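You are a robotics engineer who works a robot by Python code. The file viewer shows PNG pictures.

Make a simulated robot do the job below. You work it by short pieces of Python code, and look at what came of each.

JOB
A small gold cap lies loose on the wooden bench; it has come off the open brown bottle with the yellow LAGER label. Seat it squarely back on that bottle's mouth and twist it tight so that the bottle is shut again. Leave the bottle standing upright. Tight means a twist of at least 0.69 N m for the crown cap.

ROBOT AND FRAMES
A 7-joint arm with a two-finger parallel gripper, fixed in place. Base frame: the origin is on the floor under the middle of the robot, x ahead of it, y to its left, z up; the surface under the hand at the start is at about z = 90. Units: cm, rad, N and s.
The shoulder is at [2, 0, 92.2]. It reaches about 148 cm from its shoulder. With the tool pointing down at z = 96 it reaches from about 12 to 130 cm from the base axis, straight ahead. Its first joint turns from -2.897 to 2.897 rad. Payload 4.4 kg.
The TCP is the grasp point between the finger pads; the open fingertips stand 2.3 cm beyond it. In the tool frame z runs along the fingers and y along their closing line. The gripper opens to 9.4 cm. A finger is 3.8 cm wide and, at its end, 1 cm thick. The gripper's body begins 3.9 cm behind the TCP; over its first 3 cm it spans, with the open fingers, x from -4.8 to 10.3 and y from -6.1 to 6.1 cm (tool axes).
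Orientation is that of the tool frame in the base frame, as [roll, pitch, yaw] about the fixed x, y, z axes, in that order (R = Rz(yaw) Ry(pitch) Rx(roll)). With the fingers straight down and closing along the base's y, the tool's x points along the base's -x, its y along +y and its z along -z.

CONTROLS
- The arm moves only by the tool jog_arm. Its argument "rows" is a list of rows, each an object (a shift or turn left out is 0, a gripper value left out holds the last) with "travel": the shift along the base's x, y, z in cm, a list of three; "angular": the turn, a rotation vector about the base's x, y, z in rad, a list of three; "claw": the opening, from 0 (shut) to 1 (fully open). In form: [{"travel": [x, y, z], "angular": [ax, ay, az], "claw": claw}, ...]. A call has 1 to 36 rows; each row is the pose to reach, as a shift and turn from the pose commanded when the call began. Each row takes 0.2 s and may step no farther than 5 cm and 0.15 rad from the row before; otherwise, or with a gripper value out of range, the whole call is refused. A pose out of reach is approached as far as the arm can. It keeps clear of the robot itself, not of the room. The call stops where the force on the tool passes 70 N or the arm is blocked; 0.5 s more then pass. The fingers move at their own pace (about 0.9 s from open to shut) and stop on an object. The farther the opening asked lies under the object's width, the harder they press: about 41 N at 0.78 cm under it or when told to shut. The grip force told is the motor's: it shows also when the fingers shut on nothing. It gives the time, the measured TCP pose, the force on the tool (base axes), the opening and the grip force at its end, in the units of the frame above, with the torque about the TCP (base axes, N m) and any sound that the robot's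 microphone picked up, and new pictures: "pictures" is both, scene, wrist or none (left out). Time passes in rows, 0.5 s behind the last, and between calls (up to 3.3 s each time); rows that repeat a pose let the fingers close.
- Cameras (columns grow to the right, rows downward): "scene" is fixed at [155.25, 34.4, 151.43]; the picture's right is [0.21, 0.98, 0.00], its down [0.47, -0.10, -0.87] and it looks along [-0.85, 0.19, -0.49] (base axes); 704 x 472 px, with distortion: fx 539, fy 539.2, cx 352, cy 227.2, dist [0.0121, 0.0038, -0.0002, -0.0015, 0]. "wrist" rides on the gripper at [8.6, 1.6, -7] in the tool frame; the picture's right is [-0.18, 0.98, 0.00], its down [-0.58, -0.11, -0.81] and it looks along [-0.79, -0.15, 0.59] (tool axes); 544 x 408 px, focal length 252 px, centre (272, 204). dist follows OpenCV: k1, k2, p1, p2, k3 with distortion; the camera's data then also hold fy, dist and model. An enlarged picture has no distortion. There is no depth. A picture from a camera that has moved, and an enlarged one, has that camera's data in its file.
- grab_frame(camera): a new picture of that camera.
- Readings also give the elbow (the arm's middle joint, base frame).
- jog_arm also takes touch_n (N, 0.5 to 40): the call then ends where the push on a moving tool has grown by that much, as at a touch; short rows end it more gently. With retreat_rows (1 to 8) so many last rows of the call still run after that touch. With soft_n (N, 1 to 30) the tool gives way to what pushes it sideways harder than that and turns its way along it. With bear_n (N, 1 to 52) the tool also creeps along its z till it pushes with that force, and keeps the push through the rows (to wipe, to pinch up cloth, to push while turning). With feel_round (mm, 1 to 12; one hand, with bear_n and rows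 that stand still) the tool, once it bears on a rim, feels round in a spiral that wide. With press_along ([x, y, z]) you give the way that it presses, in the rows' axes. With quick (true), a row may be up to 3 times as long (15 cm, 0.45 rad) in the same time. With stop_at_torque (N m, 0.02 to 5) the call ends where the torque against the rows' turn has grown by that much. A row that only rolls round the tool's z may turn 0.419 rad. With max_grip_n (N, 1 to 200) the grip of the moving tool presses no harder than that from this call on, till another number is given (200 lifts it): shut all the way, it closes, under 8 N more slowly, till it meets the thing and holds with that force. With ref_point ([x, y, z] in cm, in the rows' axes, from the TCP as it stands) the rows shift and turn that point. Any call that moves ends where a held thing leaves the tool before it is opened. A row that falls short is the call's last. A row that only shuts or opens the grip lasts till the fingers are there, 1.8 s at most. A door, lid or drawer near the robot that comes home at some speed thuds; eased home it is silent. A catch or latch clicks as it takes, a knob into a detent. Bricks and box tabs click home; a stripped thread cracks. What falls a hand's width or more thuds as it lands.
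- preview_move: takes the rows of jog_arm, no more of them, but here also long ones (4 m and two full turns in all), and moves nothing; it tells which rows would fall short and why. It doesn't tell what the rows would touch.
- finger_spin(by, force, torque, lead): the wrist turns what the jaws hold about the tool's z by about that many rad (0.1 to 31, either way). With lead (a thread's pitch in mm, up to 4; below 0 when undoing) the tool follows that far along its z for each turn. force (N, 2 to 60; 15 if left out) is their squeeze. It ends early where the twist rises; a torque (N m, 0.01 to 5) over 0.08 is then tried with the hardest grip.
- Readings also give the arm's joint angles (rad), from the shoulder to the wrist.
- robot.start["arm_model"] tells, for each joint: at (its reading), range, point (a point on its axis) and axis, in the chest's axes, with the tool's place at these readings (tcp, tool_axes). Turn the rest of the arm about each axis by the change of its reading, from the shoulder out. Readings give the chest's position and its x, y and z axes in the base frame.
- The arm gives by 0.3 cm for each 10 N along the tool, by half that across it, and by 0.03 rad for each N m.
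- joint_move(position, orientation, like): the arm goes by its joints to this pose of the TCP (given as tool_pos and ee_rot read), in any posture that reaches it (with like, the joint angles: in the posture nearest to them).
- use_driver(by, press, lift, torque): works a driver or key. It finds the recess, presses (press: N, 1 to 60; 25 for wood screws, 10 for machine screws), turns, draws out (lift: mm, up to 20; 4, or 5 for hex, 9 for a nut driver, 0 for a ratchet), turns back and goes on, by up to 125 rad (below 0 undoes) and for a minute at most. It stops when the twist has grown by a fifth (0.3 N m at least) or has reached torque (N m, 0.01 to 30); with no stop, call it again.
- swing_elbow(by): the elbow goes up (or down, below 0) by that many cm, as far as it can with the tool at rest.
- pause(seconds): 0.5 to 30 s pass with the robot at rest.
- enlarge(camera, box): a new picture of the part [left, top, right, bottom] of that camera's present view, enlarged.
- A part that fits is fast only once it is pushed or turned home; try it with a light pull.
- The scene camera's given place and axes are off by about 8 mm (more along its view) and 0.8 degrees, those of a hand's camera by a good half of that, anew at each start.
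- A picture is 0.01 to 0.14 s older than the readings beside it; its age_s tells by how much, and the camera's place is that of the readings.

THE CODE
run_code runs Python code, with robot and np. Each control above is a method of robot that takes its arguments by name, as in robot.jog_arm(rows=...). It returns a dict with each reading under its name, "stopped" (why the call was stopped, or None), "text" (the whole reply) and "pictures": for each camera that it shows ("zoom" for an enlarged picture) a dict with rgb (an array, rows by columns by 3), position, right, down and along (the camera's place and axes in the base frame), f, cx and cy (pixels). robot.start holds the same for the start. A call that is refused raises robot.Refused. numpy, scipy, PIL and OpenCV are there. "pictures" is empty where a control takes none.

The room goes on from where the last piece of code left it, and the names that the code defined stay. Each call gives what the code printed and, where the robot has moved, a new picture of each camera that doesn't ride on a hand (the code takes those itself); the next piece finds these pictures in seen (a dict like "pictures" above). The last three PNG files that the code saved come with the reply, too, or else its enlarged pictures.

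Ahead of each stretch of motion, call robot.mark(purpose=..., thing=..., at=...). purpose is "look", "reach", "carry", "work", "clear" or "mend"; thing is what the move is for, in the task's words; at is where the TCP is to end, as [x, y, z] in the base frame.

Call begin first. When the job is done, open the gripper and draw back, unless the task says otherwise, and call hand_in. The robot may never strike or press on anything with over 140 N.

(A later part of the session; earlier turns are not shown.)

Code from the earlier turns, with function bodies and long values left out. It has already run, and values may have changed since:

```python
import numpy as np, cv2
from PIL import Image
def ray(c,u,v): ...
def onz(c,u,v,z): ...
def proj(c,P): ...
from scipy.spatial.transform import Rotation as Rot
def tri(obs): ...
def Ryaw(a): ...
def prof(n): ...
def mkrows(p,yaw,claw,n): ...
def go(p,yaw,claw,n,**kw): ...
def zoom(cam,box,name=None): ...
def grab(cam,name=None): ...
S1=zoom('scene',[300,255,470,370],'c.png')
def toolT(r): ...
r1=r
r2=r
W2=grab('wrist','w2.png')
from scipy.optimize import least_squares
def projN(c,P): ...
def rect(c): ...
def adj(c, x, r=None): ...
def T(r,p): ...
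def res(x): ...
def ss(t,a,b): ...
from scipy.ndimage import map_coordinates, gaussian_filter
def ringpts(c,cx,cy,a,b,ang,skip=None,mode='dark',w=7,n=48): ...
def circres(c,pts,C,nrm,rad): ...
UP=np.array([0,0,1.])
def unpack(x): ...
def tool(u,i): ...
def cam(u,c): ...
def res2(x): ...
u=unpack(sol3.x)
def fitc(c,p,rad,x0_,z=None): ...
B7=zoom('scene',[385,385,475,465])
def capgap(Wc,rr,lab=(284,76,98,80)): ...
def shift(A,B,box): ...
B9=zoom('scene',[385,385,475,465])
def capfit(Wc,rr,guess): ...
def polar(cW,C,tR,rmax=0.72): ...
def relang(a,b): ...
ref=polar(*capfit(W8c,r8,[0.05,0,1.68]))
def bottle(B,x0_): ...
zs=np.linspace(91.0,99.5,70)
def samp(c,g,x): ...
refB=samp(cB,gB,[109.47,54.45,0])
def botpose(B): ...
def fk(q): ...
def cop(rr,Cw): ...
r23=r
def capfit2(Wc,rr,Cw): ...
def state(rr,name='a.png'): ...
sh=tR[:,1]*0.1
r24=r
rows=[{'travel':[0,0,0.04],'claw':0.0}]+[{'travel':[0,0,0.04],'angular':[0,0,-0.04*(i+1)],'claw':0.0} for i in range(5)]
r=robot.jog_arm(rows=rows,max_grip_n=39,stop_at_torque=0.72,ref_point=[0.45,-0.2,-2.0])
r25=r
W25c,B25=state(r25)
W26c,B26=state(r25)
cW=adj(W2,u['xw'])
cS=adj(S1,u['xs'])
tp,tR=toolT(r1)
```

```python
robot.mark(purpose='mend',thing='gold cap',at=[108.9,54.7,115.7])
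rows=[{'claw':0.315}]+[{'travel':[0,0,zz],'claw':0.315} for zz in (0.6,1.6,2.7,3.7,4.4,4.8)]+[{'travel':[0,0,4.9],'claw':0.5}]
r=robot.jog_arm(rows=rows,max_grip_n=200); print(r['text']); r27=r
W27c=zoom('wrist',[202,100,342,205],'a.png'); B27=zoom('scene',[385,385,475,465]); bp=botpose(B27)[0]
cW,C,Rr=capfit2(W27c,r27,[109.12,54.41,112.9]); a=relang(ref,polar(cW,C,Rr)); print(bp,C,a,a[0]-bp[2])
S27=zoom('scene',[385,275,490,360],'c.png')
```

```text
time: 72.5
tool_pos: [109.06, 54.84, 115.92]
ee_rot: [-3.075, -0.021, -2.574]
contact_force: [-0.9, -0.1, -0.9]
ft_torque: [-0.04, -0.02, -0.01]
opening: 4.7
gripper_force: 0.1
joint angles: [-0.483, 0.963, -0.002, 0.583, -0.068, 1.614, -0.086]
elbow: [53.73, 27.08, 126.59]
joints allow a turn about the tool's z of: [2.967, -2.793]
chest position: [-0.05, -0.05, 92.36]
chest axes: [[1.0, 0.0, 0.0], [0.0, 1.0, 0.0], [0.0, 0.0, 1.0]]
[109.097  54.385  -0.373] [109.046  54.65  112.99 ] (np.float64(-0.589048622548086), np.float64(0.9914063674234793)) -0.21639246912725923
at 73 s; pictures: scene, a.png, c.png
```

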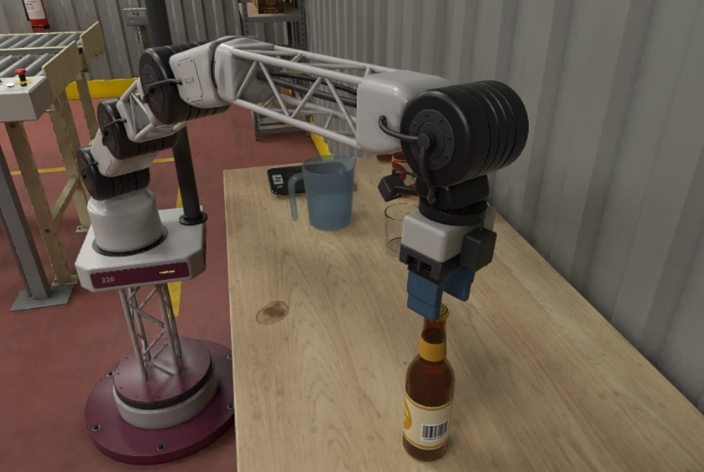

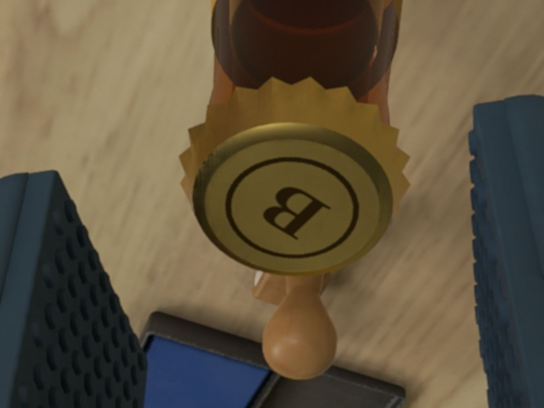

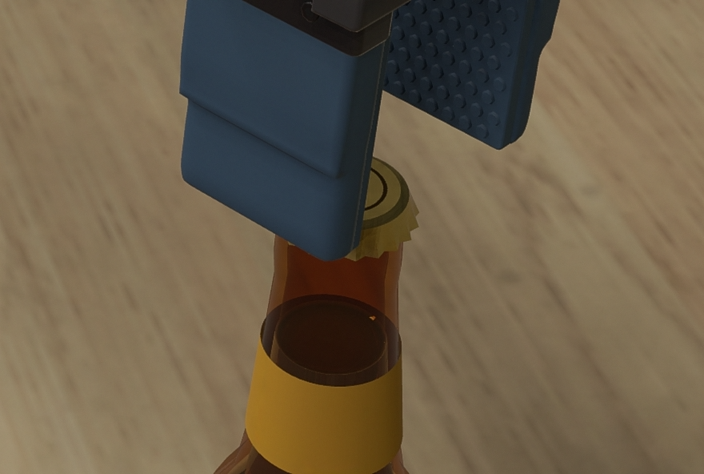

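```python
cS=adj(S27,u['xs']); lS=ringpts(S27,332,340,71,46,0.1,mode='edge',w=6)
Cn=fitc(cS,lS,u['rl'],u['m'],u['zl']); print('neck',Cn)
Cc=np.array([Cn[0],Cn[1],112.91])
def lean(psi,th):
    h=np.array([np.cos(psi),np.sin(psi),0]); xt=np.cos(th)*h-np.sin(th)*UP; zt=-np.sin(th)*h-np.cos(th)*UP
    return h,np.c_[xt,np.cross(zt,xt),zt]
E=np.array([2.42,0,-3.93]); psi=-2.6; th=np.radians(45)
h,Rg=lean(psi,th); Pg=Cc+1.15*h-Rg@E+[0,0,0.6]; print('goal',Pg,Rot.from_matrix(Rg).as_euler('xyz'))
tp,tR=toolT(r27); rv=Rot.from_matrix(Rg@tR.T).as_rotvec(); print(rv)
# move the palm edge smoothly to its place; check the cap against the hand all the way
e0=tp+tR@E; e1=Pg+Rg@E; rows=[]; n=14
for t in np.arange(1,n+1)/n:
    s=ss(t,0,0.8); Rk=Rot.from_rotvec(rv*s).as_matrix()@tR
    e=e0+(e1-e0)*np.array([ss(t,0,0.7),ss(t,0,0.7),ss(t,0.1,1)]); P=e-Rk@E
    rows.append({'travel':list(map(float,P-tp)),'angular':list(map(float,rv*s)),'claw':0.5})
    print(np.round(P,1),'cap in tool',np.round(Rk.T@(Cc-P),2),'neck(-4) in tool',np.round(Rk.T@(Cc-[0,0,4]-P),2))
print(robot.preview_move(rows=rows)['text'])
```

```text
neck [109.061  54.455 108.878]
goal [111.923  56.177 112.442] [-3.142  0.785 -2.6  ]
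[ 0.478 -0.652  0.001]
[109.1  54.9 116. ] cap in tool [ 0.28 -0.11  3.06] neck(-4) in tool [0.26 0.15 7.05]
[109.4  55.  116. ] cap in tool [ 0.67 -0.09  3.11] neck(-4) in tool [0.84 0.16 7.1 ]
[109.7  55.2 116. ] cap in tool [ 1.27 -0.07  2.99] neck(-4) in tool [1.73 0.16 6.96]
[110.1  55.4 115.9] cap in tool [ 1.98 -0.05  2.65] neck(-4) in tool [2.81 0.15 6.56]
[110.6  55.6 115.7] cap in tool [ 2.66 -0.03  2.08] neck(-4) in tool [3.9  0.14 5.88]
[111.   55.8 115.4] cap in tool [ 3.2  -0.02  1.33] neck(-4) in tool [4.85 0.11 4.97]
[111.4  55.9 115.1] cap in tool [ 3.49 -0.    0.49] neck(-4) in tool [5.54 0.09 3.92]
[111.7  56.  114.7] cap in tool [ 3.53  0.01 -0.34] neck(-4) in tool [5.9  0.06 2.88]
[111.8  56.1 114.3] cap in tool [ 3.35  0.01 -1.07] neck(-4) in tool [5.96 0.04 1.96]
[111.9  56.2 113.8] cap in tool [ 3.01  0.   -1.65] neck(-4) in tool [5.78 0.01 1.25]
[111.9  56.2 113.3] cap in tool [ 2.63  0.   -2.09] neck(-4) in tool [5.46 0.   0.74]
[111.9  56.2 112.8] cap in tool [ 2.31  0.   -2.42] neck(-4) in tool [5.13 0.   0.41]
[111.9  56.2 112.5] cap in tool [ 2.1   0.   -2.62] neck(-4) in tool [4.93 0.   0.21]
[111.9  56.2 112.4] cap in tool [ 2.03  0.   -2.69] neck(-4) in tool [4.86 0.   0.14]
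every row is in reach
at 73 s; pictures: scene
```

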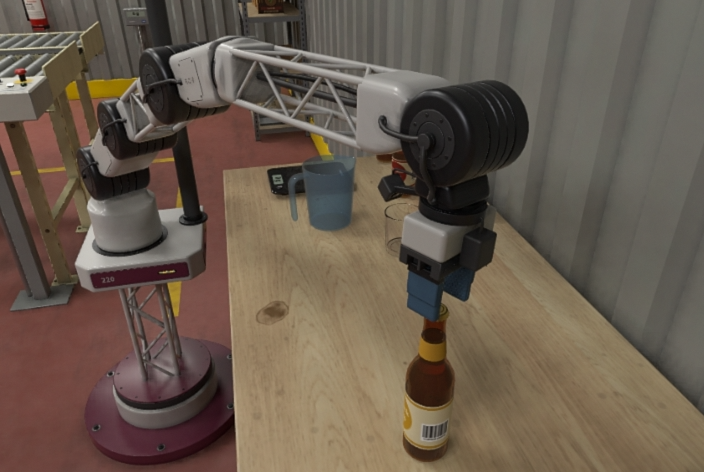

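```python
robot.mark(purpose='mend',thing='gold cap',at=[111.9,56.2,111.85])
r=robot.jog_arm(rows=rows,touch_n=4); print(r['text']); r28=r
W28=grab('wrist','b.png')
W28c=zoom('wrist',[192,170,352,290],'a.png')
S28=zoom('scene',[385,265,520,360],'c.png')
```

```text
time: 76.0
tool_pos: [111.9, 56.13, 112.4]
ee_rot: [3.14, 0.79, -2.605]
contact_force: [-0.3, -0.5, 1.3]
ft_torque: [-0.03, 0.0, 0.02]
opening: 4.7
gripper_force: 0.1
joint angles: [-0.464, 0.641, 0.243, 0.96, 0.11, 0.513, -0.147]
elbow: [46.48, 22.1, 136.78]
joints allow a turn about the tool's z of: [3.142, -2.793]
chest position: [-0.05, -0.05, 92.36]
chest axes: [[1.0, 0.0, 0.0], [0.0, 1.0, 0.0], [0.0, 0.0, 1.0]]
at 76 s; pictures: scene, b.png, a.png, c.png
```

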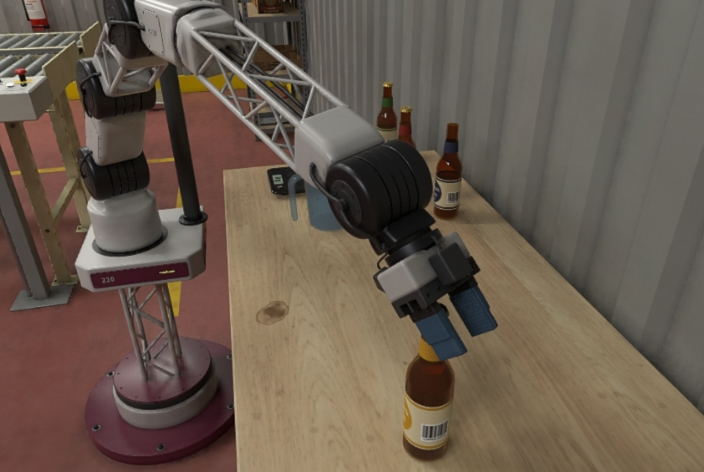

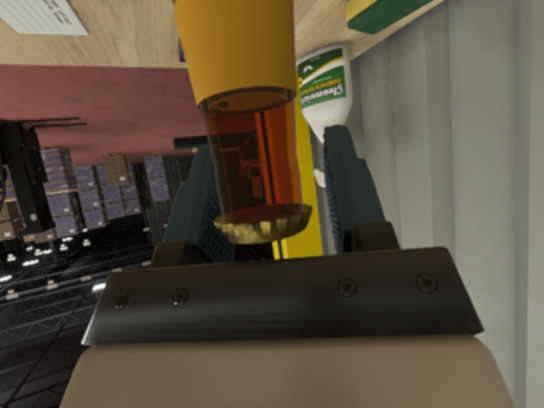

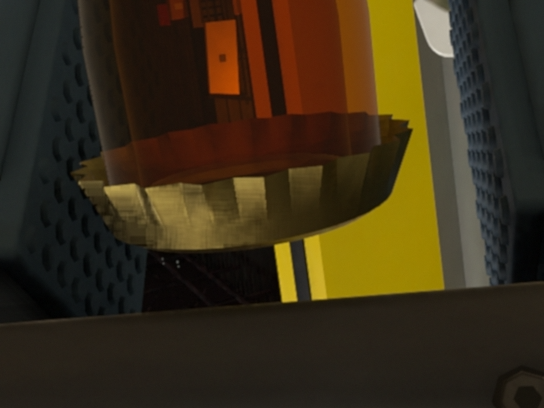

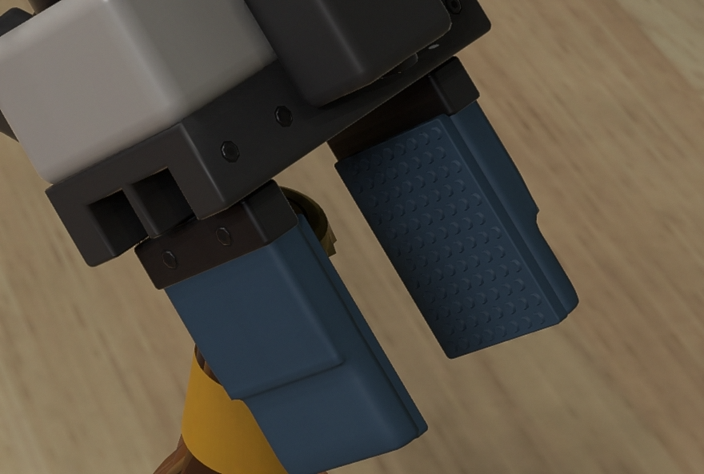

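```python
def overlay(Wc,rr,C,name):
    cW=adj(Wc,u['xw']); im=Wc['rgb'].copy(); t=np.linspace(0,2*np.pi,60); tp,tR=toolT(rr)
    for rad,dz,col in((1.6,-0.68,(0,255,255)),(1.3,0,(0,255,0))):
        for q in projN(cW,C+np.c_[rad*np.cos(t),rad*np.sin(t),dz+0*t]): cv2.circle(im,(int(q[0]),int(q[1])),1,col,-1)
    for y in np.linspace(-3,3,30):
        q=projN(cW,T(rr,[2.42,y,-3.93])); cv2.circle(im,(int(q[0]),int(q[1])),1,(255,0,0),-1)
    for sy in(-1,1):
        q=projN(cW,T(rr,[1.9,sy*(rr['opening']/2+.08),-2.9])); cv2.circle(im,(int(q[0]),int(q[1])),3,(255,0,255),-1)
    Image.fromarray(im).save(name)
cW=adj(W28c,u['xw']); tp,tR=toolT(r28)
# left and right extremes of the skirt
(p1,d1),(p2,d2)=ray(cW,70,174),ray(cW,413,130); mid=(d1+d2)/np.linalg.norm(d1+d2); ang=np.arccos(d1@d2)
Cb=p1+mid*1.6/np.sin(ang/2); print('skirt centre',Cb,'top centre in tool',tR.T@(Cb+[0,0,.68]-tp),'expected',tR.T@(Cc-tp))
print('edge - axis along h',(T(r28,E)-Cb)@h,(T(r28,E)-Cc)@h,'edge height',T(r28,E)[2])
overlay(W28c,r28,Cc,'a.png')
```

```text
skirt centre [109.199  54.44  112.341] top centre in tool [ 1.801 -0.068 -2.7  ] expected [ 1.958  0.017 -2.701]
edge - axis along h 1.309419392931756 1.1985594245557132 edge height 113.44705366307889
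at 76 s; pictures: a.png
```

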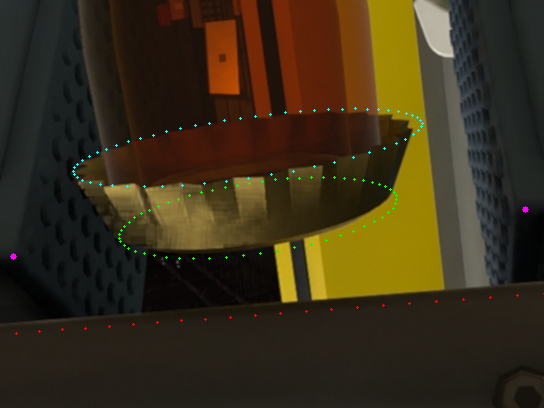

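```python
tp,tR=toolT(r28); sh=-0.1*h-0.05*tR[:,1]; sh[2]=0
robot.mark(purpose='reach',thing='gold cap',at=[112.0,56.2,111.85])
rows=[{'travel':list(map(float,sh*min(1,(i+1)/2)+[0,0,d]))} for i,d in enumerate((-0.15,-0.3,-0.42,-0.53,-0.63,-0.73,-0.83,-0.93,-1.03))]
r=robot.jog_arm(rows=rows,touch_n=5); print(r['text']); r29=r
W29c=zoom('wrist',[192,170,352,290]); overlay(W29c,r29,Cc,'a.png')
print('edge',T(r29,E),(T(r29,E)-Cc)@h)
```

```text
time: 77.9
tool_pos: [112.05, 56.14, 112.13]
ee_rot: [3.139, 0.784, -2.605]
contact_force: [0.0, 0.6, 1.5]
ft_torque: [-0.09, 0.09, 0.0]
opening: 4.7
gripper_force: 0.0
joint angles: [-0.464, 0.644, 0.243, 0.958, 0.11, 0.513, -0.148]
elbow: [46.48, 22.07, 136.97]
joints allow a turn about the tool's z of: [3.142, -2.793]
chest position: [-0.05, -0.05, 92.36]
chest axes: [[1.0, 0.0, 0.0], [0.0, 1.0, 0.0], [0.0, 0.0, 1.0]]
stopped in row 7: the force on the tool changed by as much as was asked; the commanded pose now lies on the row's line, as far along as the tool got
edge [108.197  53.837 113.204] 1.0585218262520502
at 78 s; pictures: scene, a.png
```

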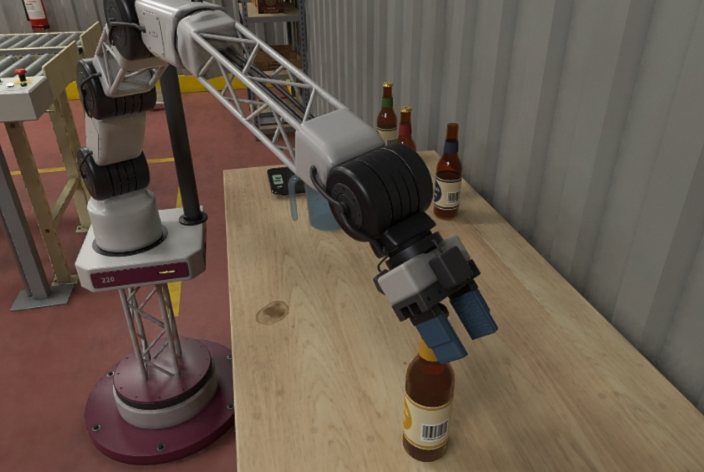

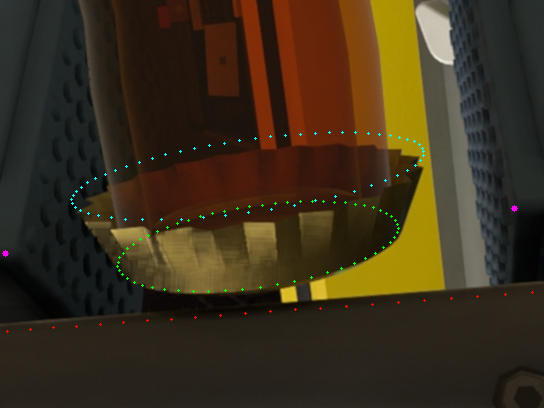

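```python
kth=Rot.from_matrix(lean(psi,th+0.1)[1]@Rg.T).as_rotvec()/0.1; print(kth)
def push(dF,lat=np.zeros(3),n=4,claw=None,kz=0.053,kh=0.0075,kr=0.00135,hold=3):
    tr=-kz*dF*UP-kh*dF*h+lat; rows=[]
    for s in list(prof(n))+[1]*hold:
        q={'travel':list(map(float,tr*s)),'angular':list(map(float,kth*kr*dF*s))}
        rows.append(q)
    return rows
def loads(rr):
    tp,tR=toolT(rr); F=np.array(rr.get('mean force',rr['contact_force'])); Tq=np.array(rr['ft_torque'])*100
    yy=np.cross(UP,h)
    Tc=Tq+np.cross(tp-Cc,F); Tb=Tq+np.cross(tp-np.r_[Cc[:2],90],F)
    top=np.array([-Tc[1],Tc[0],0])/F[2]; base=np.array([-Tb[1],Tb[0],0])/(F[2]+5.5)
    print('F h,side,z',round(F@h,1),round(F@yy,1),round(F[2],1),'| twist',round(Tc[2]/100,3),'| top centre',round(top@h,2),round(top@yy,2),'| base centre',round(base@h,2),round(base@yy,2),'| edge',np.round([(T(rr,E)-Cc)@h,(T(rr,E)-Cc)@yy,(T(rr,E)-Cc)[2]],2),'lean',round(np.arccos(-tR[2,2]),3))
robot.mark(purpose='work',thing='gold cap',at=[112.0,56.15,112.0])
r=robot.jog_arm(rows=push(14)); print(r['text']); r30=r; loads(r)
W30c=zoom('wrist',[192,170,352,290]); overlay(W30c,r30,Cc,'a.png')
B30=zoom('scene',[385,385,475,465]); print(shift(B27,B30,(300,230,400,345)))
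```

```text
[ 0.516 -0.857  0.   ]
time: 79.3
tool_pos: [112.05, 56.08, 111.98]
ee_rot: [3.141, 0.796, -2.604]
contact_force: [0.7, 0.2, 11.7]
mean force: [0.48, 0.02, 11.41]
ft_torque: [-0.28, 0.5, 0.02]
opening: 4.7
gripper_force: 0.0
joint angles: [-0.464, 0.642, 0.246, 0.96, 0.113, 0.501, -0.152]
elbow: [45.93, 22.16, 136.85]
joints allow a turn about the tool's z of: [3.142, -2.793]
chest position: [-0.06, -0.05, 92.36]
chest axes: [[1.0, 0.0, 0.0001], [0.0, 1.0, 0.0001], [-0.0001, -0.0001, 1.0]]
F h,side,z -0.4 0.2 11.4 | twist 0.013 | top centre 1.59 0.01 | base centre 1.64 -0.3 | edge [1.1  0.13 0.09] lean 0.796
(0, 0, 0.963)
at 79 s; pictures: scene, a.png
```

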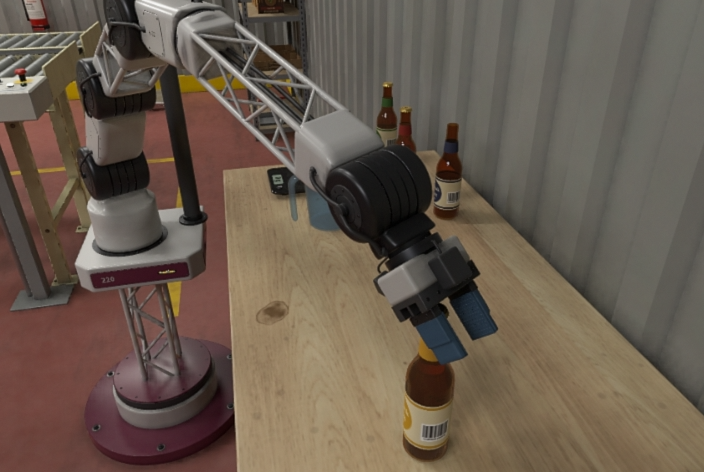

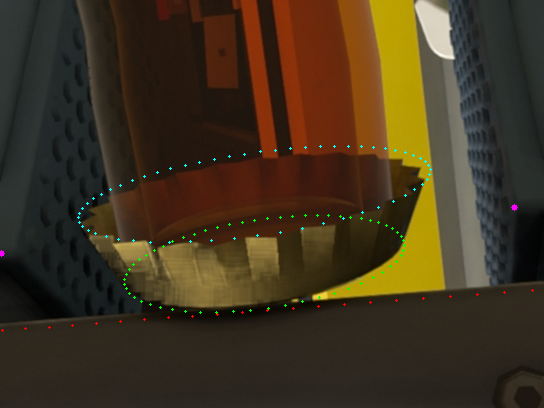

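```python
robot.mark(purpose='work',thing='gold cap',at=[112.05,56.1,111.95])
rows=[{'claw':0.0},{'claw':0.0}]+push(26,n=5,kz=0.06,kr=0.0009)
r=robot.jog_arm(rows=rows); print(r['text']); r31=r; loads(r)
W31c=zoom('wrist',[192,170,352,290]); overlay(W31c,r31,Cc,'a.png')
B31=zoom('scene',[385,385,475,465]); print(shift(B27,B31,(300,230,400,345)))
```

```text
time: 82.1
tool_pos: [112.05, 56.07, 112.0]
ee_rot: [-3.141, 0.802, -2.602]
contact_force: [-0.3, 3.6, 41.2]
mean force: [-1.31, 3.92, 41.59]
ft_torque: [-0.8, 1.37, -0.12]
opening: 2.9
gripper_force: 40.9
joint angles: [-0.464, 0.642, 0.248, 0.962, 0.112, 0.494, -0.15]
elbow: [45.93, 22.16, 136.85]
joints allow a turn about the tool's z of: [3.142, -2.793]
chest position: [-0.08, -0.06, 92.36]
chest axes: [[1.0, 0.0, 0.0004], [0.0, 1.0, 0.0001], [-0.0004, -0.0001, 1.0]]
F h,side,z -0.9 -4.0 41.6 | twist 0.018 | top centre 0.4 0.02 | base centre 0.79 1.98 | edge [1.11 0.15 0.08] lean 0.802
(-1, 1, 0.984)
at 82 s; pictures: scene, a.png
```

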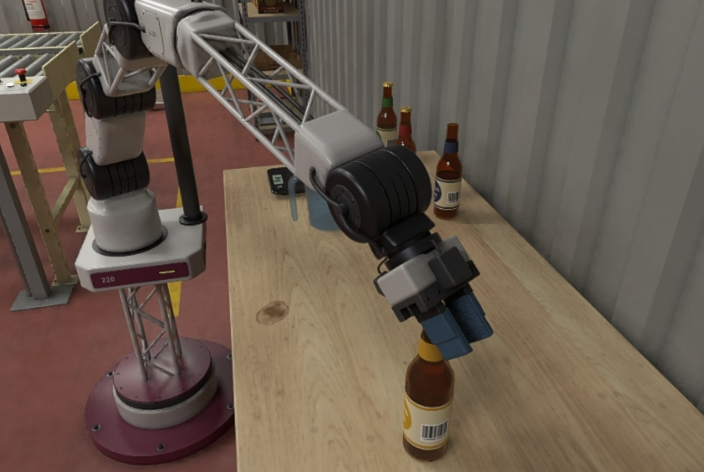

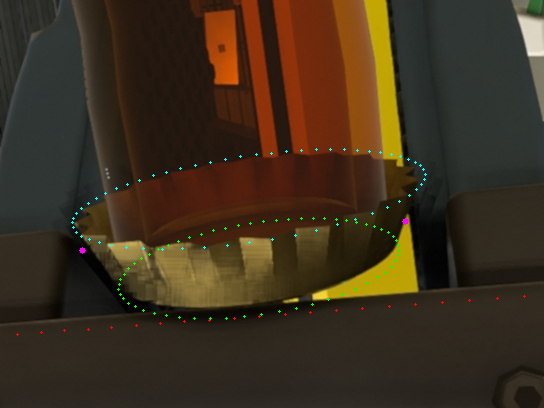

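```python
yy=np.cross(UP,h)
r=robot.jog_arm(rows=push(22,lat=-0.11*yy,n=5,kz=0.053,kr=0.0009,hold=4)); print(r['text']); r32=r; loads(r)
W32c=zoom('wrist',[192,170,352,290]); overlay(W32c,r32,Cc,'a.png')
B32=zoom('scene',[385,385,475,465]); print(shift(B27,B32,(300,230,400,345)))
```

```text
time: 84.0
tool_pos: [112.04, 56.08, 111.99]
ee_rot: [-3.14, 0.803, -2.605]
contact_force: [0.0, 4.3, 62.9]
mean force: [0.27, 3.55, 63.47]
ft_torque: [-1.16, 2.02, -0.11]
opening: 2.9
gripper_force: 41.3
joint angles: [-0.464, 0.641, 0.248, 0.963, 0.108, 0.489, -0.147]
elbow: [45.93, 22.16, 136.85]
joints allow a turn about the tool's z of: [3.142, -2.793]
chest position: [-0.09, -0.07, 92.36]
chest axes: [[1.0, 0.0, 0.0006], [0.0, 1.0, 0.0002], [-0.0006, -0.0002, 1.0]]
F h,side,z -2.1 -2.9 63.5 | twist -0.009 | top centre 0.25 0.03 | base centre 0.91 0.99 | edge [1.12 0.11 0.07] lean 0.803
(-1, 1, 0.988)
at 84 s; pictures: scene, a.png
```

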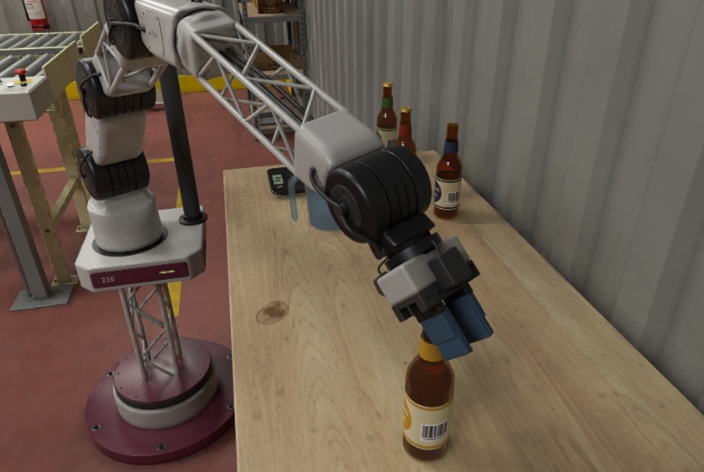

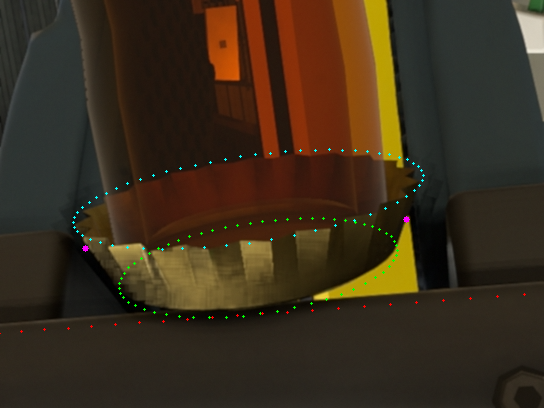

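```python
tp,tR=toolT(r32); sh=-0.06*h-0.04*yy-0.1*UP
robot.mark(purpose='work',thing='gold cap',at=[112.3,55.45,111.95])
rows=[{'travel':list(map(float,sh*min(1,(i+1)/2))),'angular':[0,0,-0.04*(i+1)]} for i in range(5)]
r=robot.jog_arm(rows=rows,stop_at_torque=1.05,ref_point=list(map(float,Cc-tp))); print(r['text']); r33=r; loads(r)
W33c=zoom('wrist',[192,170,352,290]); overlay(W33c,r33,Cc,'a.png')
B33=zoom('scene',[385,385,475,465]); print(botpose(B32),botpose(B33))
Image.fromarray(np.vstack([W32c['rgb'],W33c['rgb']])).save('b.png')
```

```text
time: 85.9
tool_pos: [112.05, 55.8, 112.02]
ee_rot: [3.141, 0.806, -2.771]
contact_force: [0.6, -7.5, 63.9]
ft_torque: [-1.02, 2.24, 0.74]
opening: 2.92
gripper_force: 41.3
joint angles: [-0.48, 0.641, 0.248, 0.967, -0.166, 0.492, 0.222]
elbow: [46.08, 22.72, 136.93]
joints allow a turn about the tool's z of: [2.618, -3.316]
chest position: [-0.1, -0.08, 92.36]
chest axes: [[1.0, 0.0, 0.0006], [0.0, 1.0, 0.0003], [-0.0006, -0.0003, 1.0]]
F h,side,z 3.4 6.7 63.9 | twist 0.508 | top centre 0.62 0.04 | base centre -0.54 -2.18 | edge [ 1.19 -0.38  0.09] lean 0.806
Traceback (most recent call last):
  File "code48", line 6, in <module>
    B33=zoom('scene',[385,385,475,465]); print(botpose(B32),botpose(B33))
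                                               ~~~~~~~^^^^^
  File "code25", line 34, in botpose
    s=least_squares(lambda x:(samp(c,g,x)-refB).ravel(),[109.3,54.45,a0],x_scale=[.1,.1,.03],max_nfev=25)
  File "code25", line 34, in <lambda>
    s=least_squares(lambda x:(samp(c,g,x)-refB).ravel(),[109.3,54.45,a0],x_scale=[.1,.1,.03],max_nfev=25)
                              ~~~~^^^^^^^
  File "code25", line 28, in samp
    P=np.stack([x[0]+2.98*np.cos(th+x[2])[None,:]+0*zs[:,None],x[1]+2.98*np.sin(th+x[2])[None,:]+0*zs[:,None],zs[:,None]+0*th[None,:]],-1)
                          ~~~~~~~~~~~~~~~^^^^^^^^
IndexError: invalid index to scalar variable.
at 86 s; pictures: scene, a.png
```

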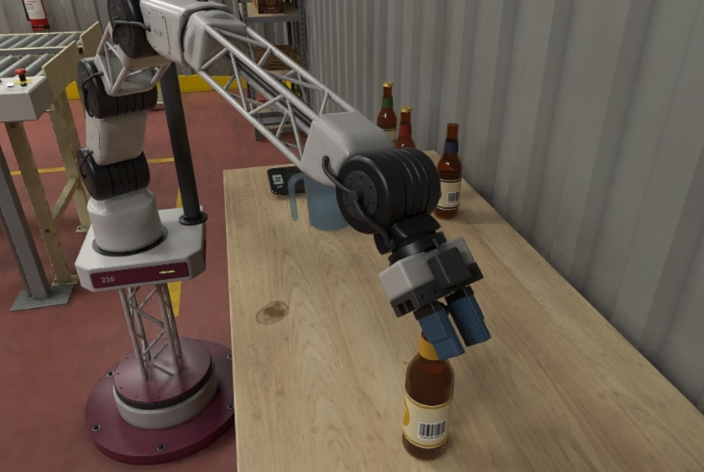

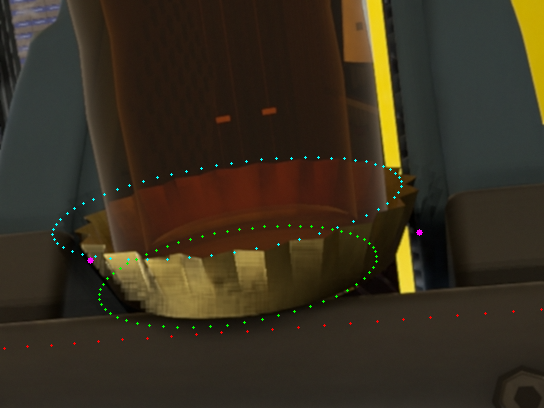

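```python
LEAN=np.radians(45); th=np.radians(np.linspace(-85,15,120))
def botpose(B):
    c,g=bottle(B,None); best=None
    for a0 in np.arange(-0.8,0.11,0.05):
        s=least_squares(lambda x:(samp(c,g,x)-refB).ravel(),[109.1,54.45,a0],x_scale=[.1,.1,.03],max_nfev=25)
        if best is None or s.cost<best.cost: best=s
    return best.x,round(best.cost)
print(botpose(B32),botpose(B33))
Image.fromarray(np.vstack([W32c['rgb'],W33c['rgb']])).save('b.png')
Image.fromarray(np.hstack([B32['rgb'],B33['rgb']])).save('c.png')
for rr in (r31,r32,r33): print(fk(rr['joint angles']),rr['tool_pos'])
```

```text
(array([109.11 ,  54.378,  -0.378]), 170) (array([108.885,  54.407,  -0.48 ]), 256)
[112.022  56.083 111.942] [112.05, 56.07, 112.0]
[112.055  56.052 112.051] [112.04, 56.08, 111.99]
[112.089  55.731 111.779] [112.05, 55.8, 112.02]
at 86 s; pictures: b.png, c.png
```

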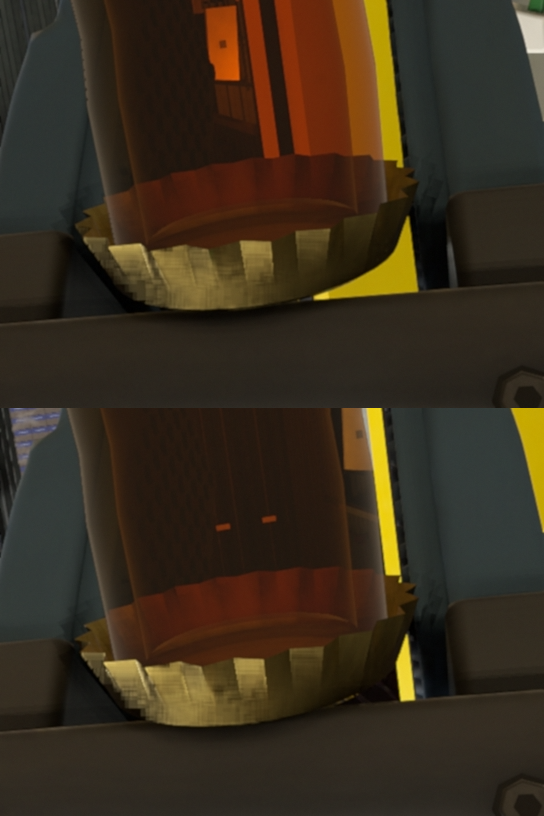

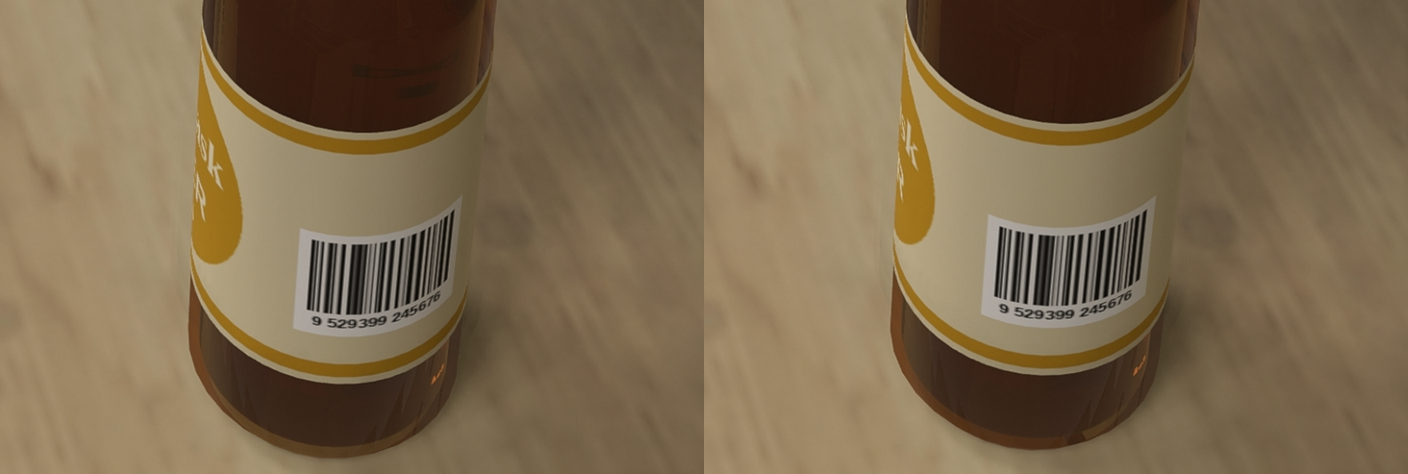

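```python
Cc=np.array([108.9,54.5,112.91]); h,_=lean(r33['ee_rot'][2],LEAN); yy=np.cross(UP,h); kth=yy.copy()
tp,tR=toolT(r33); robot.mark(purpose='work',thing='gold cap',at=[112.2,55.4,111.95])
rows=[{'travel':list(map(float,0.12*yy+0.06*h))},{'travel':list(map(float,0.2*yy+0.1*h))}]
rows+=[{'travel':list(map(float,(0.2+0.05*(i+1))*yy+0.1*h-0.04*(i+1)*UP)),'angular':[0,0,-0.03*(i+1)]} for i in range(2)]
r=robot.jog_arm(rows=rows,stop_at_torque=0.45,ref_point=list(map(float,Cc-tp))); print(r['text']); r34=r; loads(r)
W34c=zoom('wrist',[192,170,352,290]); B34=zoom('scene',[385,385,475,465]); print(botpose(B34))
Image.fromarray(np.vstack([W33c['rgb'],W34c['rgb']])).save('b.png')
```

```text
time: 86.9
tool_pos: [112.08, 55.5, 111.87]
ee_rot: [3.132, 0.801, -2.834]
contact_force: [1.7, -2.2, 66.2]
ft_torque: [-1.03, 2.39, 0.84]
opening: 2.92
gripper_force: 40.9
joint angles: [-0.483, 0.639, 0.253, 0.962, -0.241, 0.508, 0.333]
elbow: [46.18, 23.07, 136.45]
joints allow a turn about the tool's z of: [2.618, -3.491]
chest position: [-0.09, -0.08, 92.36]
chest axes: [[1.0, -0.0001, 0.0006], [0.0001, 1.0, 0.0003], [-0.0006, -0.0003, 1.0]]
F h,side,z -0.8 2.7 66.2 | twist 0.753 | top centre 0.59 0.4 | base centre 0.8 -0.48 | edge [ 1.17 -0.03 -0.04] lean 0.801
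(array([108.844,  54.367,  -0.509]), 300)
at 87 s; pictures: scene, b.png
```

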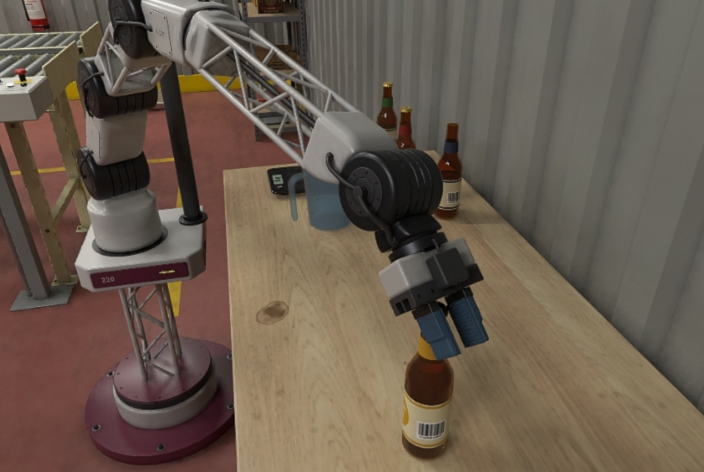

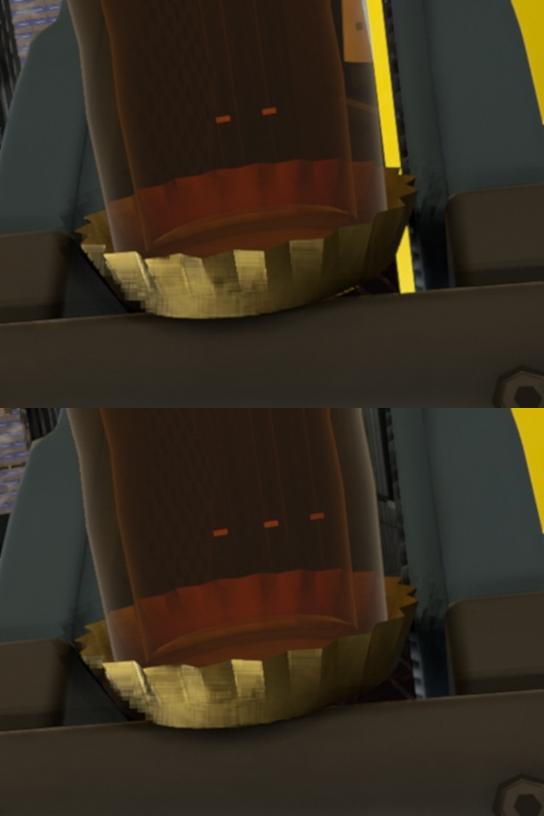

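```python
Cc=np.array([108.88,54.48,112.91]); h,_=lean(r34['ee_rot'][2],LEAN); yy=np.cross(UP,h); kth=yy.copy()
tp,tR=toolT(r34); robot.mark(purpose='work',thing='gold cap',at=[112.15,55.3,111.9])
rows=[{'travel':list(map(float,0.04*(i+1)*yy-0.02*h)),'angular':[0,0,-0.025*(i+1)]} for i in range(2)]
r=robot.jog_arm(rows=rows,stop_at_torque=0.16,ref_point=list(map(float,Cc-tp))); print(r['text']); r35=r; loads(r)
W35c=zoom('wrist',[192,170,352,290]); B35=zoom('scene',[385,385,475,465]); print(botpose(B35))
Image.fromarray(np.vstack([W34c['rgb'],W35c['rgb']])).save('b.png')
```

```text
time: 87.6
tool_pos: [112.26, 55.26, 111.79]
ee_rot: [3.13, 0.799, -2.889]
contact_force: [0.2, 0.7, 64.1]
ft_torque: [-0.78, 2.36, 0.72]
opening: 2.91
gripper_force: 41.4
joint angles: [-0.487, 0.637, 0.26, 0.953, -0.316, 0.525, 0.44]
elbow: [45.8, 23.2, 136.82]
joints allow a turn about the tool's z of: [2.443, -3.491]
chest position: [-0.09, -0.07, 92.36]
chest axes: [[1.0, 0.0, 0.0006], [0.0, 1.0, 0.0003], [-0.0006, -0.0003, 1.0]]
F h,side,z -0.4 -0.6 64.1 | twist 0.742 | top centre 0.41 0.31 | base centre 0.51 0.49 | edge [ 1.04  0.08 -0.11] lean 0.799
(array([108.843,  54.348,  -0.518]), 331)
at 88 s; pictures: scene, b.png
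```

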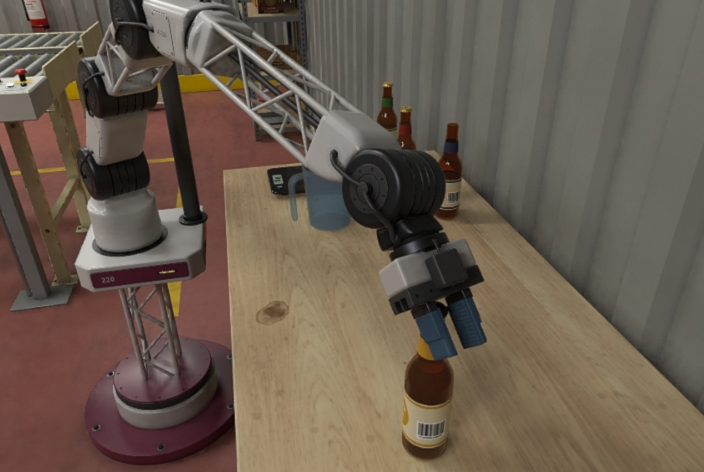

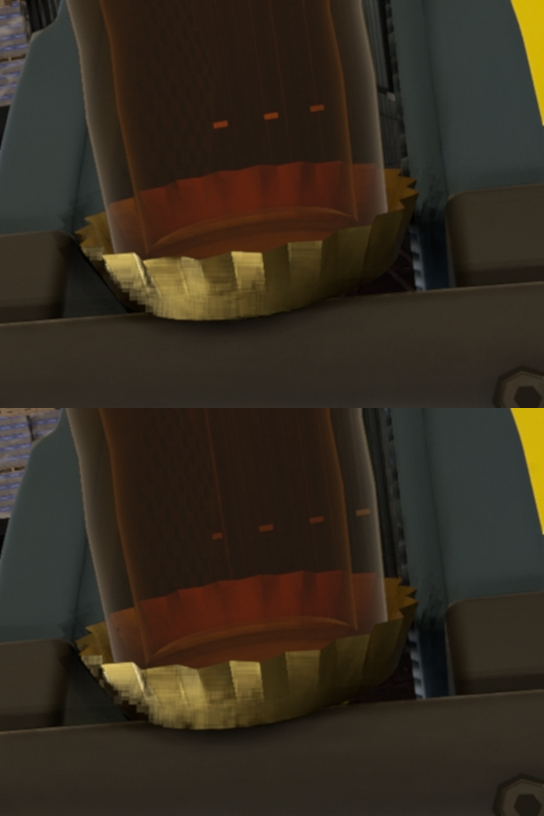

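```python
Cc=np.array([108.9,54.45,112.91]); h,_=lean(r35['ee_rot'][2],LEAN); yy=np.cross(UP,h); kth=yy.copy()
tp,tR=toolT(r35); robot.mark(purpose='work',thing='gold cap',at=[112.3,55.0,111.8])
rows=[{'travel':list(map(float,0.015*(i+1)*yy-0.02*h-0.08*UP)),'angular':[0,0,-0.027*(i+1)]} for i in range(3)]
r=robot.jog_arm(rows=rows,stop_at_torque=0.22,ref_point=list(map(float,Cc-tp))); print(r['text']); r36=r; loads(r)
W36c=zoom('wrist',[192,170,352,290]); B36=zoom('scene',[385,385,475,465]); print(botpose(B36))
Image.fromarray(np.vstack([W35c['rgb'],W36c['rgb']])).save('b.png')
```

```text
time: 88.5
tool_pos: [112.25, 55.0, 111.9]
ee_rot: [3.118, 0.795, -2.983]
contact_force: [1.3, -0.9, 67.2]
ft_torque: [-0.87, 2.6, 0.75]
opening: 2.91
gripper_force: 40.7
joint angles: [-0.494, 0.635, 0.272, 0.937, -0.408, 0.564, 0.588]
elbow: [45.79, 23.5, 136.26]
joints allow a turn about the tool's z of: [2.269, -3.665]
chest position: [-0.09, -0.07, 92.36]
chest axes: [[1.0, -0.0001, 0.0006], [0.0001, 1.0, 0.0003], [-0.0006, -0.0003, 1.0]]
F h,side,z -1.0 1.2 67.2 | twist 0.713 | top centre 0.67 0.61 | base centre 0.95 0.19 | edge [ 1.11 -0.03  0.01] lean 0.795
(array([108.834,  54.289,  -0.555]), 394)
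at 89 s; pictures: scene, b.png
```

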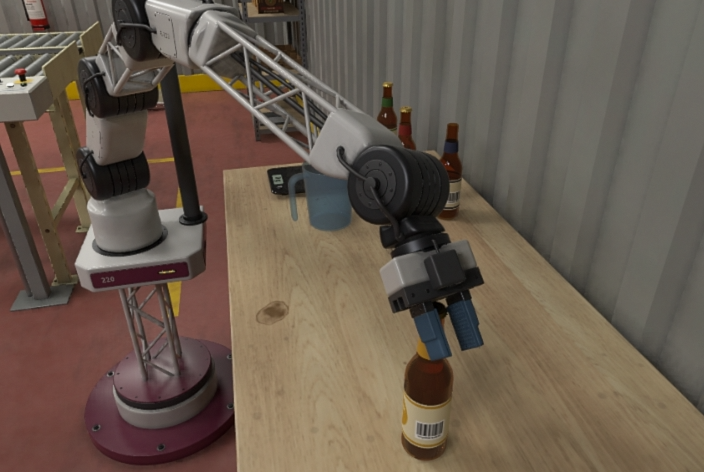

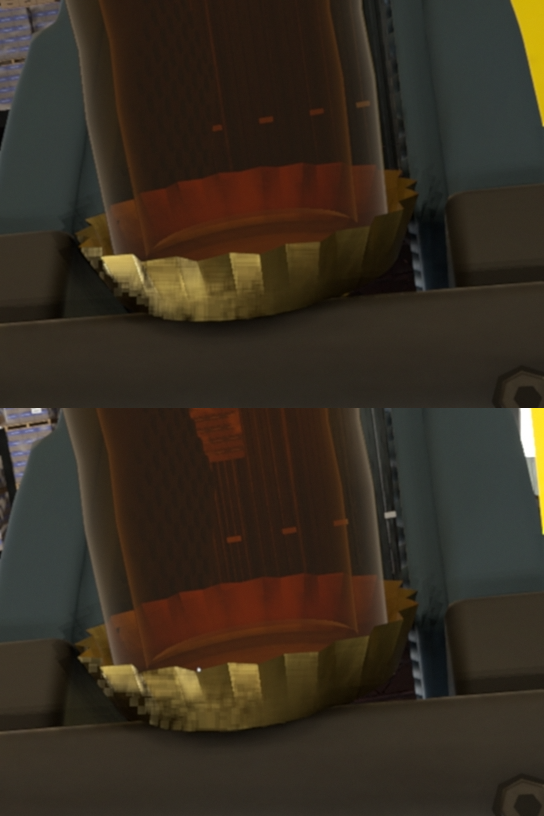

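```python
Cc=np.array([108.88,54.42,112.91]); h,_=lean(r36['ee_rot'][2],LEAN); yy=np.cross(UP,h)
robot.mark(purpose='mend',thing='brown bottle with the yellow LAGER label',at=[112.25,55.1,111.95])
n=8; rows=[]
for t in list(np.arange(1,n+1)/n)+[1,1]:
    a=ss(t,0,0.5); s=ss(t,0.05,1)
    rows.append({'travel':list(map(float,3.35*s*UP+0.43*s*h-0.22*a*yy)),'angular':list(map(float,-0.056*s*yy+0.025*a*UP))})
r=robot.jog_arm(rows=rows); print(r['text']); r37=r; loads(r)
W37c=zoom('wrist',[192,170,352,290],'a.png'); B37=zoom('scene',[385,385,475,465]); print(botpose(B37))
```

```text
time: 90.7
tool_pos: [112.23, 54.99, 111.83]
ee_rot: [3.138, 0.781, -2.968]
contact_force: [-2.5, -0.5, 3.2]
mean force: [-2.5, -0.56, 2.87]
ft_torque: [0.01, 0.43, 0.01]
opening: 2.85
gripper_force: 40.7
joint angles: [-0.494, 0.639, 0.274, 0.923, -0.405, 0.588, 0.576]
elbow: [45.95, 23.71, 136.05]
joints allow a turn about the tool's z of: [2.443, -3.491]
chest position: [-0.05, -0.05, 92.36]
chest axes: [[1.0, 0.0, 0.0], [0.0, 1.0, 0.0], [0.0, 0.0, 1.0]]
F h,side,z 2.6 0.2 2.9 | twist 0.005 | top centre 12.3 -2.68 | base centre -2.78 -1.35 | edge [1.09 0.05 0.01] lean 0.781
(array([108.848,  54.323,  -0.562]), 384)
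at 91 s; pictures: scene, a.png
```

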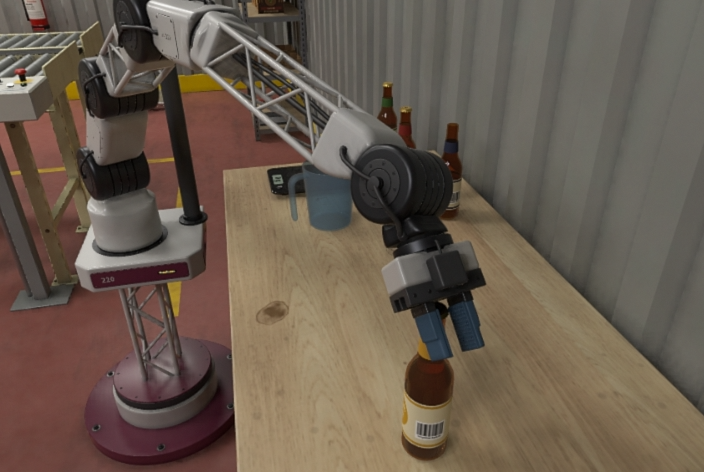

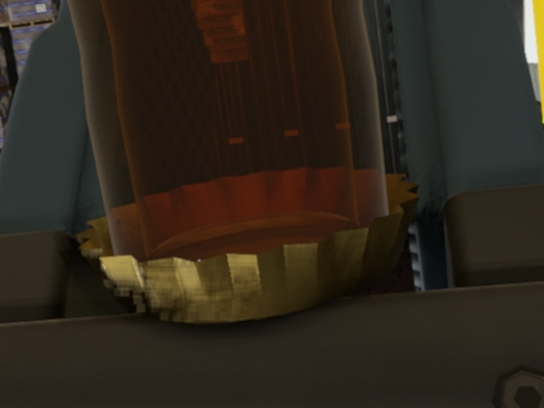

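```python
tp,tR=toolT(r37); robot.mark(purpose='mend',thing='brown bottle with the yellow LAGER label',at=[111.55,56.5,111.85])
rows=[{'travel':list(map(float,0.04*h*s)),'angular':list(map(float,(Rot.from_rotvec([0,0,0.5*s])*Rot.from_rotvec(0.005*s*yy)).as_rotvec()))} for s in prof(9)]
r=robot.jog_arm(rows=rows,ref_point=list(map(float,Cc-tp)),stop_at_torque=0.4); print(r['text']); r38=r
h,_=lean(r38['ee_rot'][2],LEAN); yy=np.cross(UP,h); loads(r)
W38c=zoom('wrist',[192,170,352,290],'a.png'); B38=zoom('scene',[385,385,475,465],'c.png'); print(botpose(B38))
```

```text
time: 93.2
tool_pos: [111.64, 56.62, 111.93]
ee_rot: [3.14, 0.787, -2.47]
contact_force: [-1.5, 0.2, 5.3]
ft_torque: [-0.22, 0.43, -0.15]
opening: 2.85
gripper_force: 40.6
joint angles: [-0.454, 0.637, 0.264, 0.944, 0.305, 0.543, -0.419]
elbow: [46.51, 21.95, 136.51]
joints allow a turn about the tool's z of: [3.316, -2.618]
chest position: [-0.06, -0.05, 92.36]
chest axes: [[1.0, 0.0001, 0.0001], [-0.0001, 1.0, 0.0], [-0.0001, 0.0, 1.0]]
F h,side,z 1.0 -1.1 5.3 | twist -0.111 | top centre 5.6 -2.01 | base centre 0.52 1.33 | edge [0.96 0.   0.08] lean 0.787
(array([108.928,  54.36 ,  -0.103]), 23)
at 93 s; pictures: scene, a.png, c.png
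```

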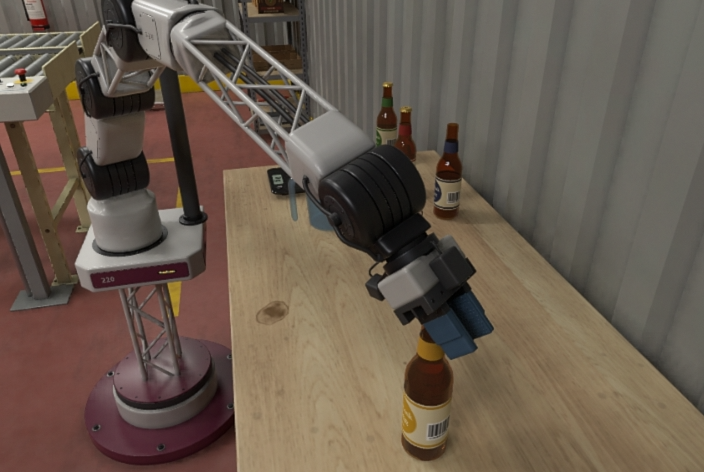

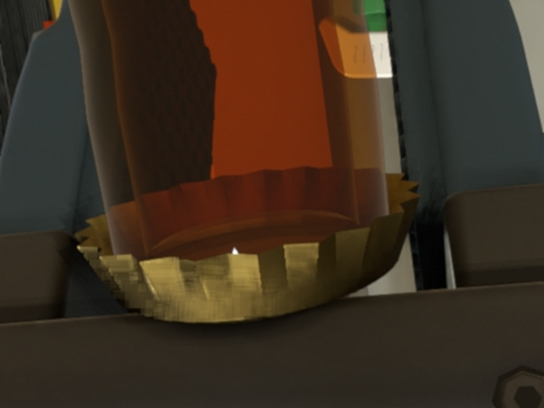

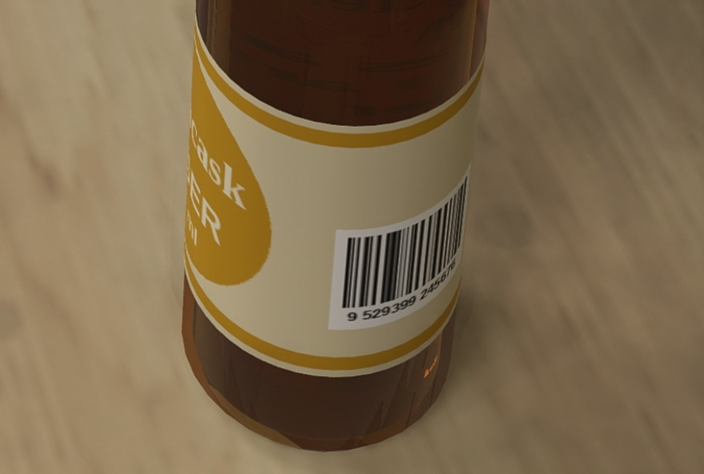

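```python
def samp2(c,g,x,rad,ths):
    P=np.stack([x[0]+rad*np.cos(ths+x[2])[None,:]+0*zs[:,None],x[1]+rad*np.sin(ths+x[2])[None,:]+0*zs[:,None],zs[:,None]+0*ths[None,:]],-1)
    uv=projN(c,P)-.5; s=map_coordinates(g,[uv[...,1],uv[...,0]],order=1); s=s-gaussian_filter(s,10); return s/s.std()
ths=np.radians(np.linspace(-55,35,150))
Bs={'7':(B7,[109.35,54.495,0]),'9':(B9,[109.2,54.4,-0.24]),'27':(B27,[109.1,54.4,-0.39]),'32':(B32,[109.1,54.4,-0.39]),'36':(B36,[108.85,54.35,-0.58]),'37':(B37,[108.85,54.35,-0.59]),'38':(B38,[108.93,54.37,-0.1])}
G={k:bottle(B,None) for k,(B,_) in Bs.items()}; ks=[k for k in Bs if k!='7']
def f(x):
    ref_=samp2(*G['7'],[x[1],x[2],0],x[0],ths)
    return np.concatenate([(samp2(*G[k],x[3+3*i:6+3*i],x[0],ths)-ref_).ravel() for i,k in enumerate(ks)])
best=None
for rad in (2.8,2.9,3.0):
    x0_=np.r_[rad,109.35,54.495,np.concatenate([Bs[k][1] for k in ks])]
    s=least_squares(f,x0_,x_scale=np.r_[.1,.1,.1,[.1,.1,.03]*len(ks)],max_nfev=40)
    print(round(s.cost),s.x[:3],{k:np.round(s.x[3+3*i:6+3*i],3) for i,k in enumerate(ks)})
print('hand turned',r38['ee_rot'][2]-r37['ee_rot'][2],'cap in the pads',shift(W37c,W38c,(150,250,330,300)))
```

```text
1197 [  2.882 109.294  54.474] {'9': array([109.128,  54.358,  -0.236]), '27': array([109.033,  54.372,  -0.382]), '32': array([109.044,  54.363,  -0.387]), '36': array([108.753,  54.269,  -0.568]), '37': array([108.774,  54.306,  -0.578]), '38': array([108.866,  54.341,  -0.098])}
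1234 [  2.965 109.28   54.444] {'9': array([109.12 ,  54.355,  -0.238]), '27': array([109.032,  54.385,  -0.385]), '32': array([109.043,  54.377,  -0.391]), '36': array([108.766,  54.3  ,  -0.573]), '37': array([108.786,  54.337,  -0.582]), '38': array([108.854,  54.322,  -0.099])}
1262 [  2.986 109.341  54.406] {'9': array([109.183,  54.326,  -0.238]), '27': array([109.097,  54.361,  -0.386]), '32': array([109.108,  54.353,  -0.392]), '36': array([108.836,  54.281,  -0.575]), '37': array([108.857,  54.319,  -0.584]), '38': array([108.916,  54.288,  -0.099])}
hand turned 0.4979999999999998 cap in the pads (55, -11, 0.754)
at 93 s; pictures: none, as the robot has not moved
```

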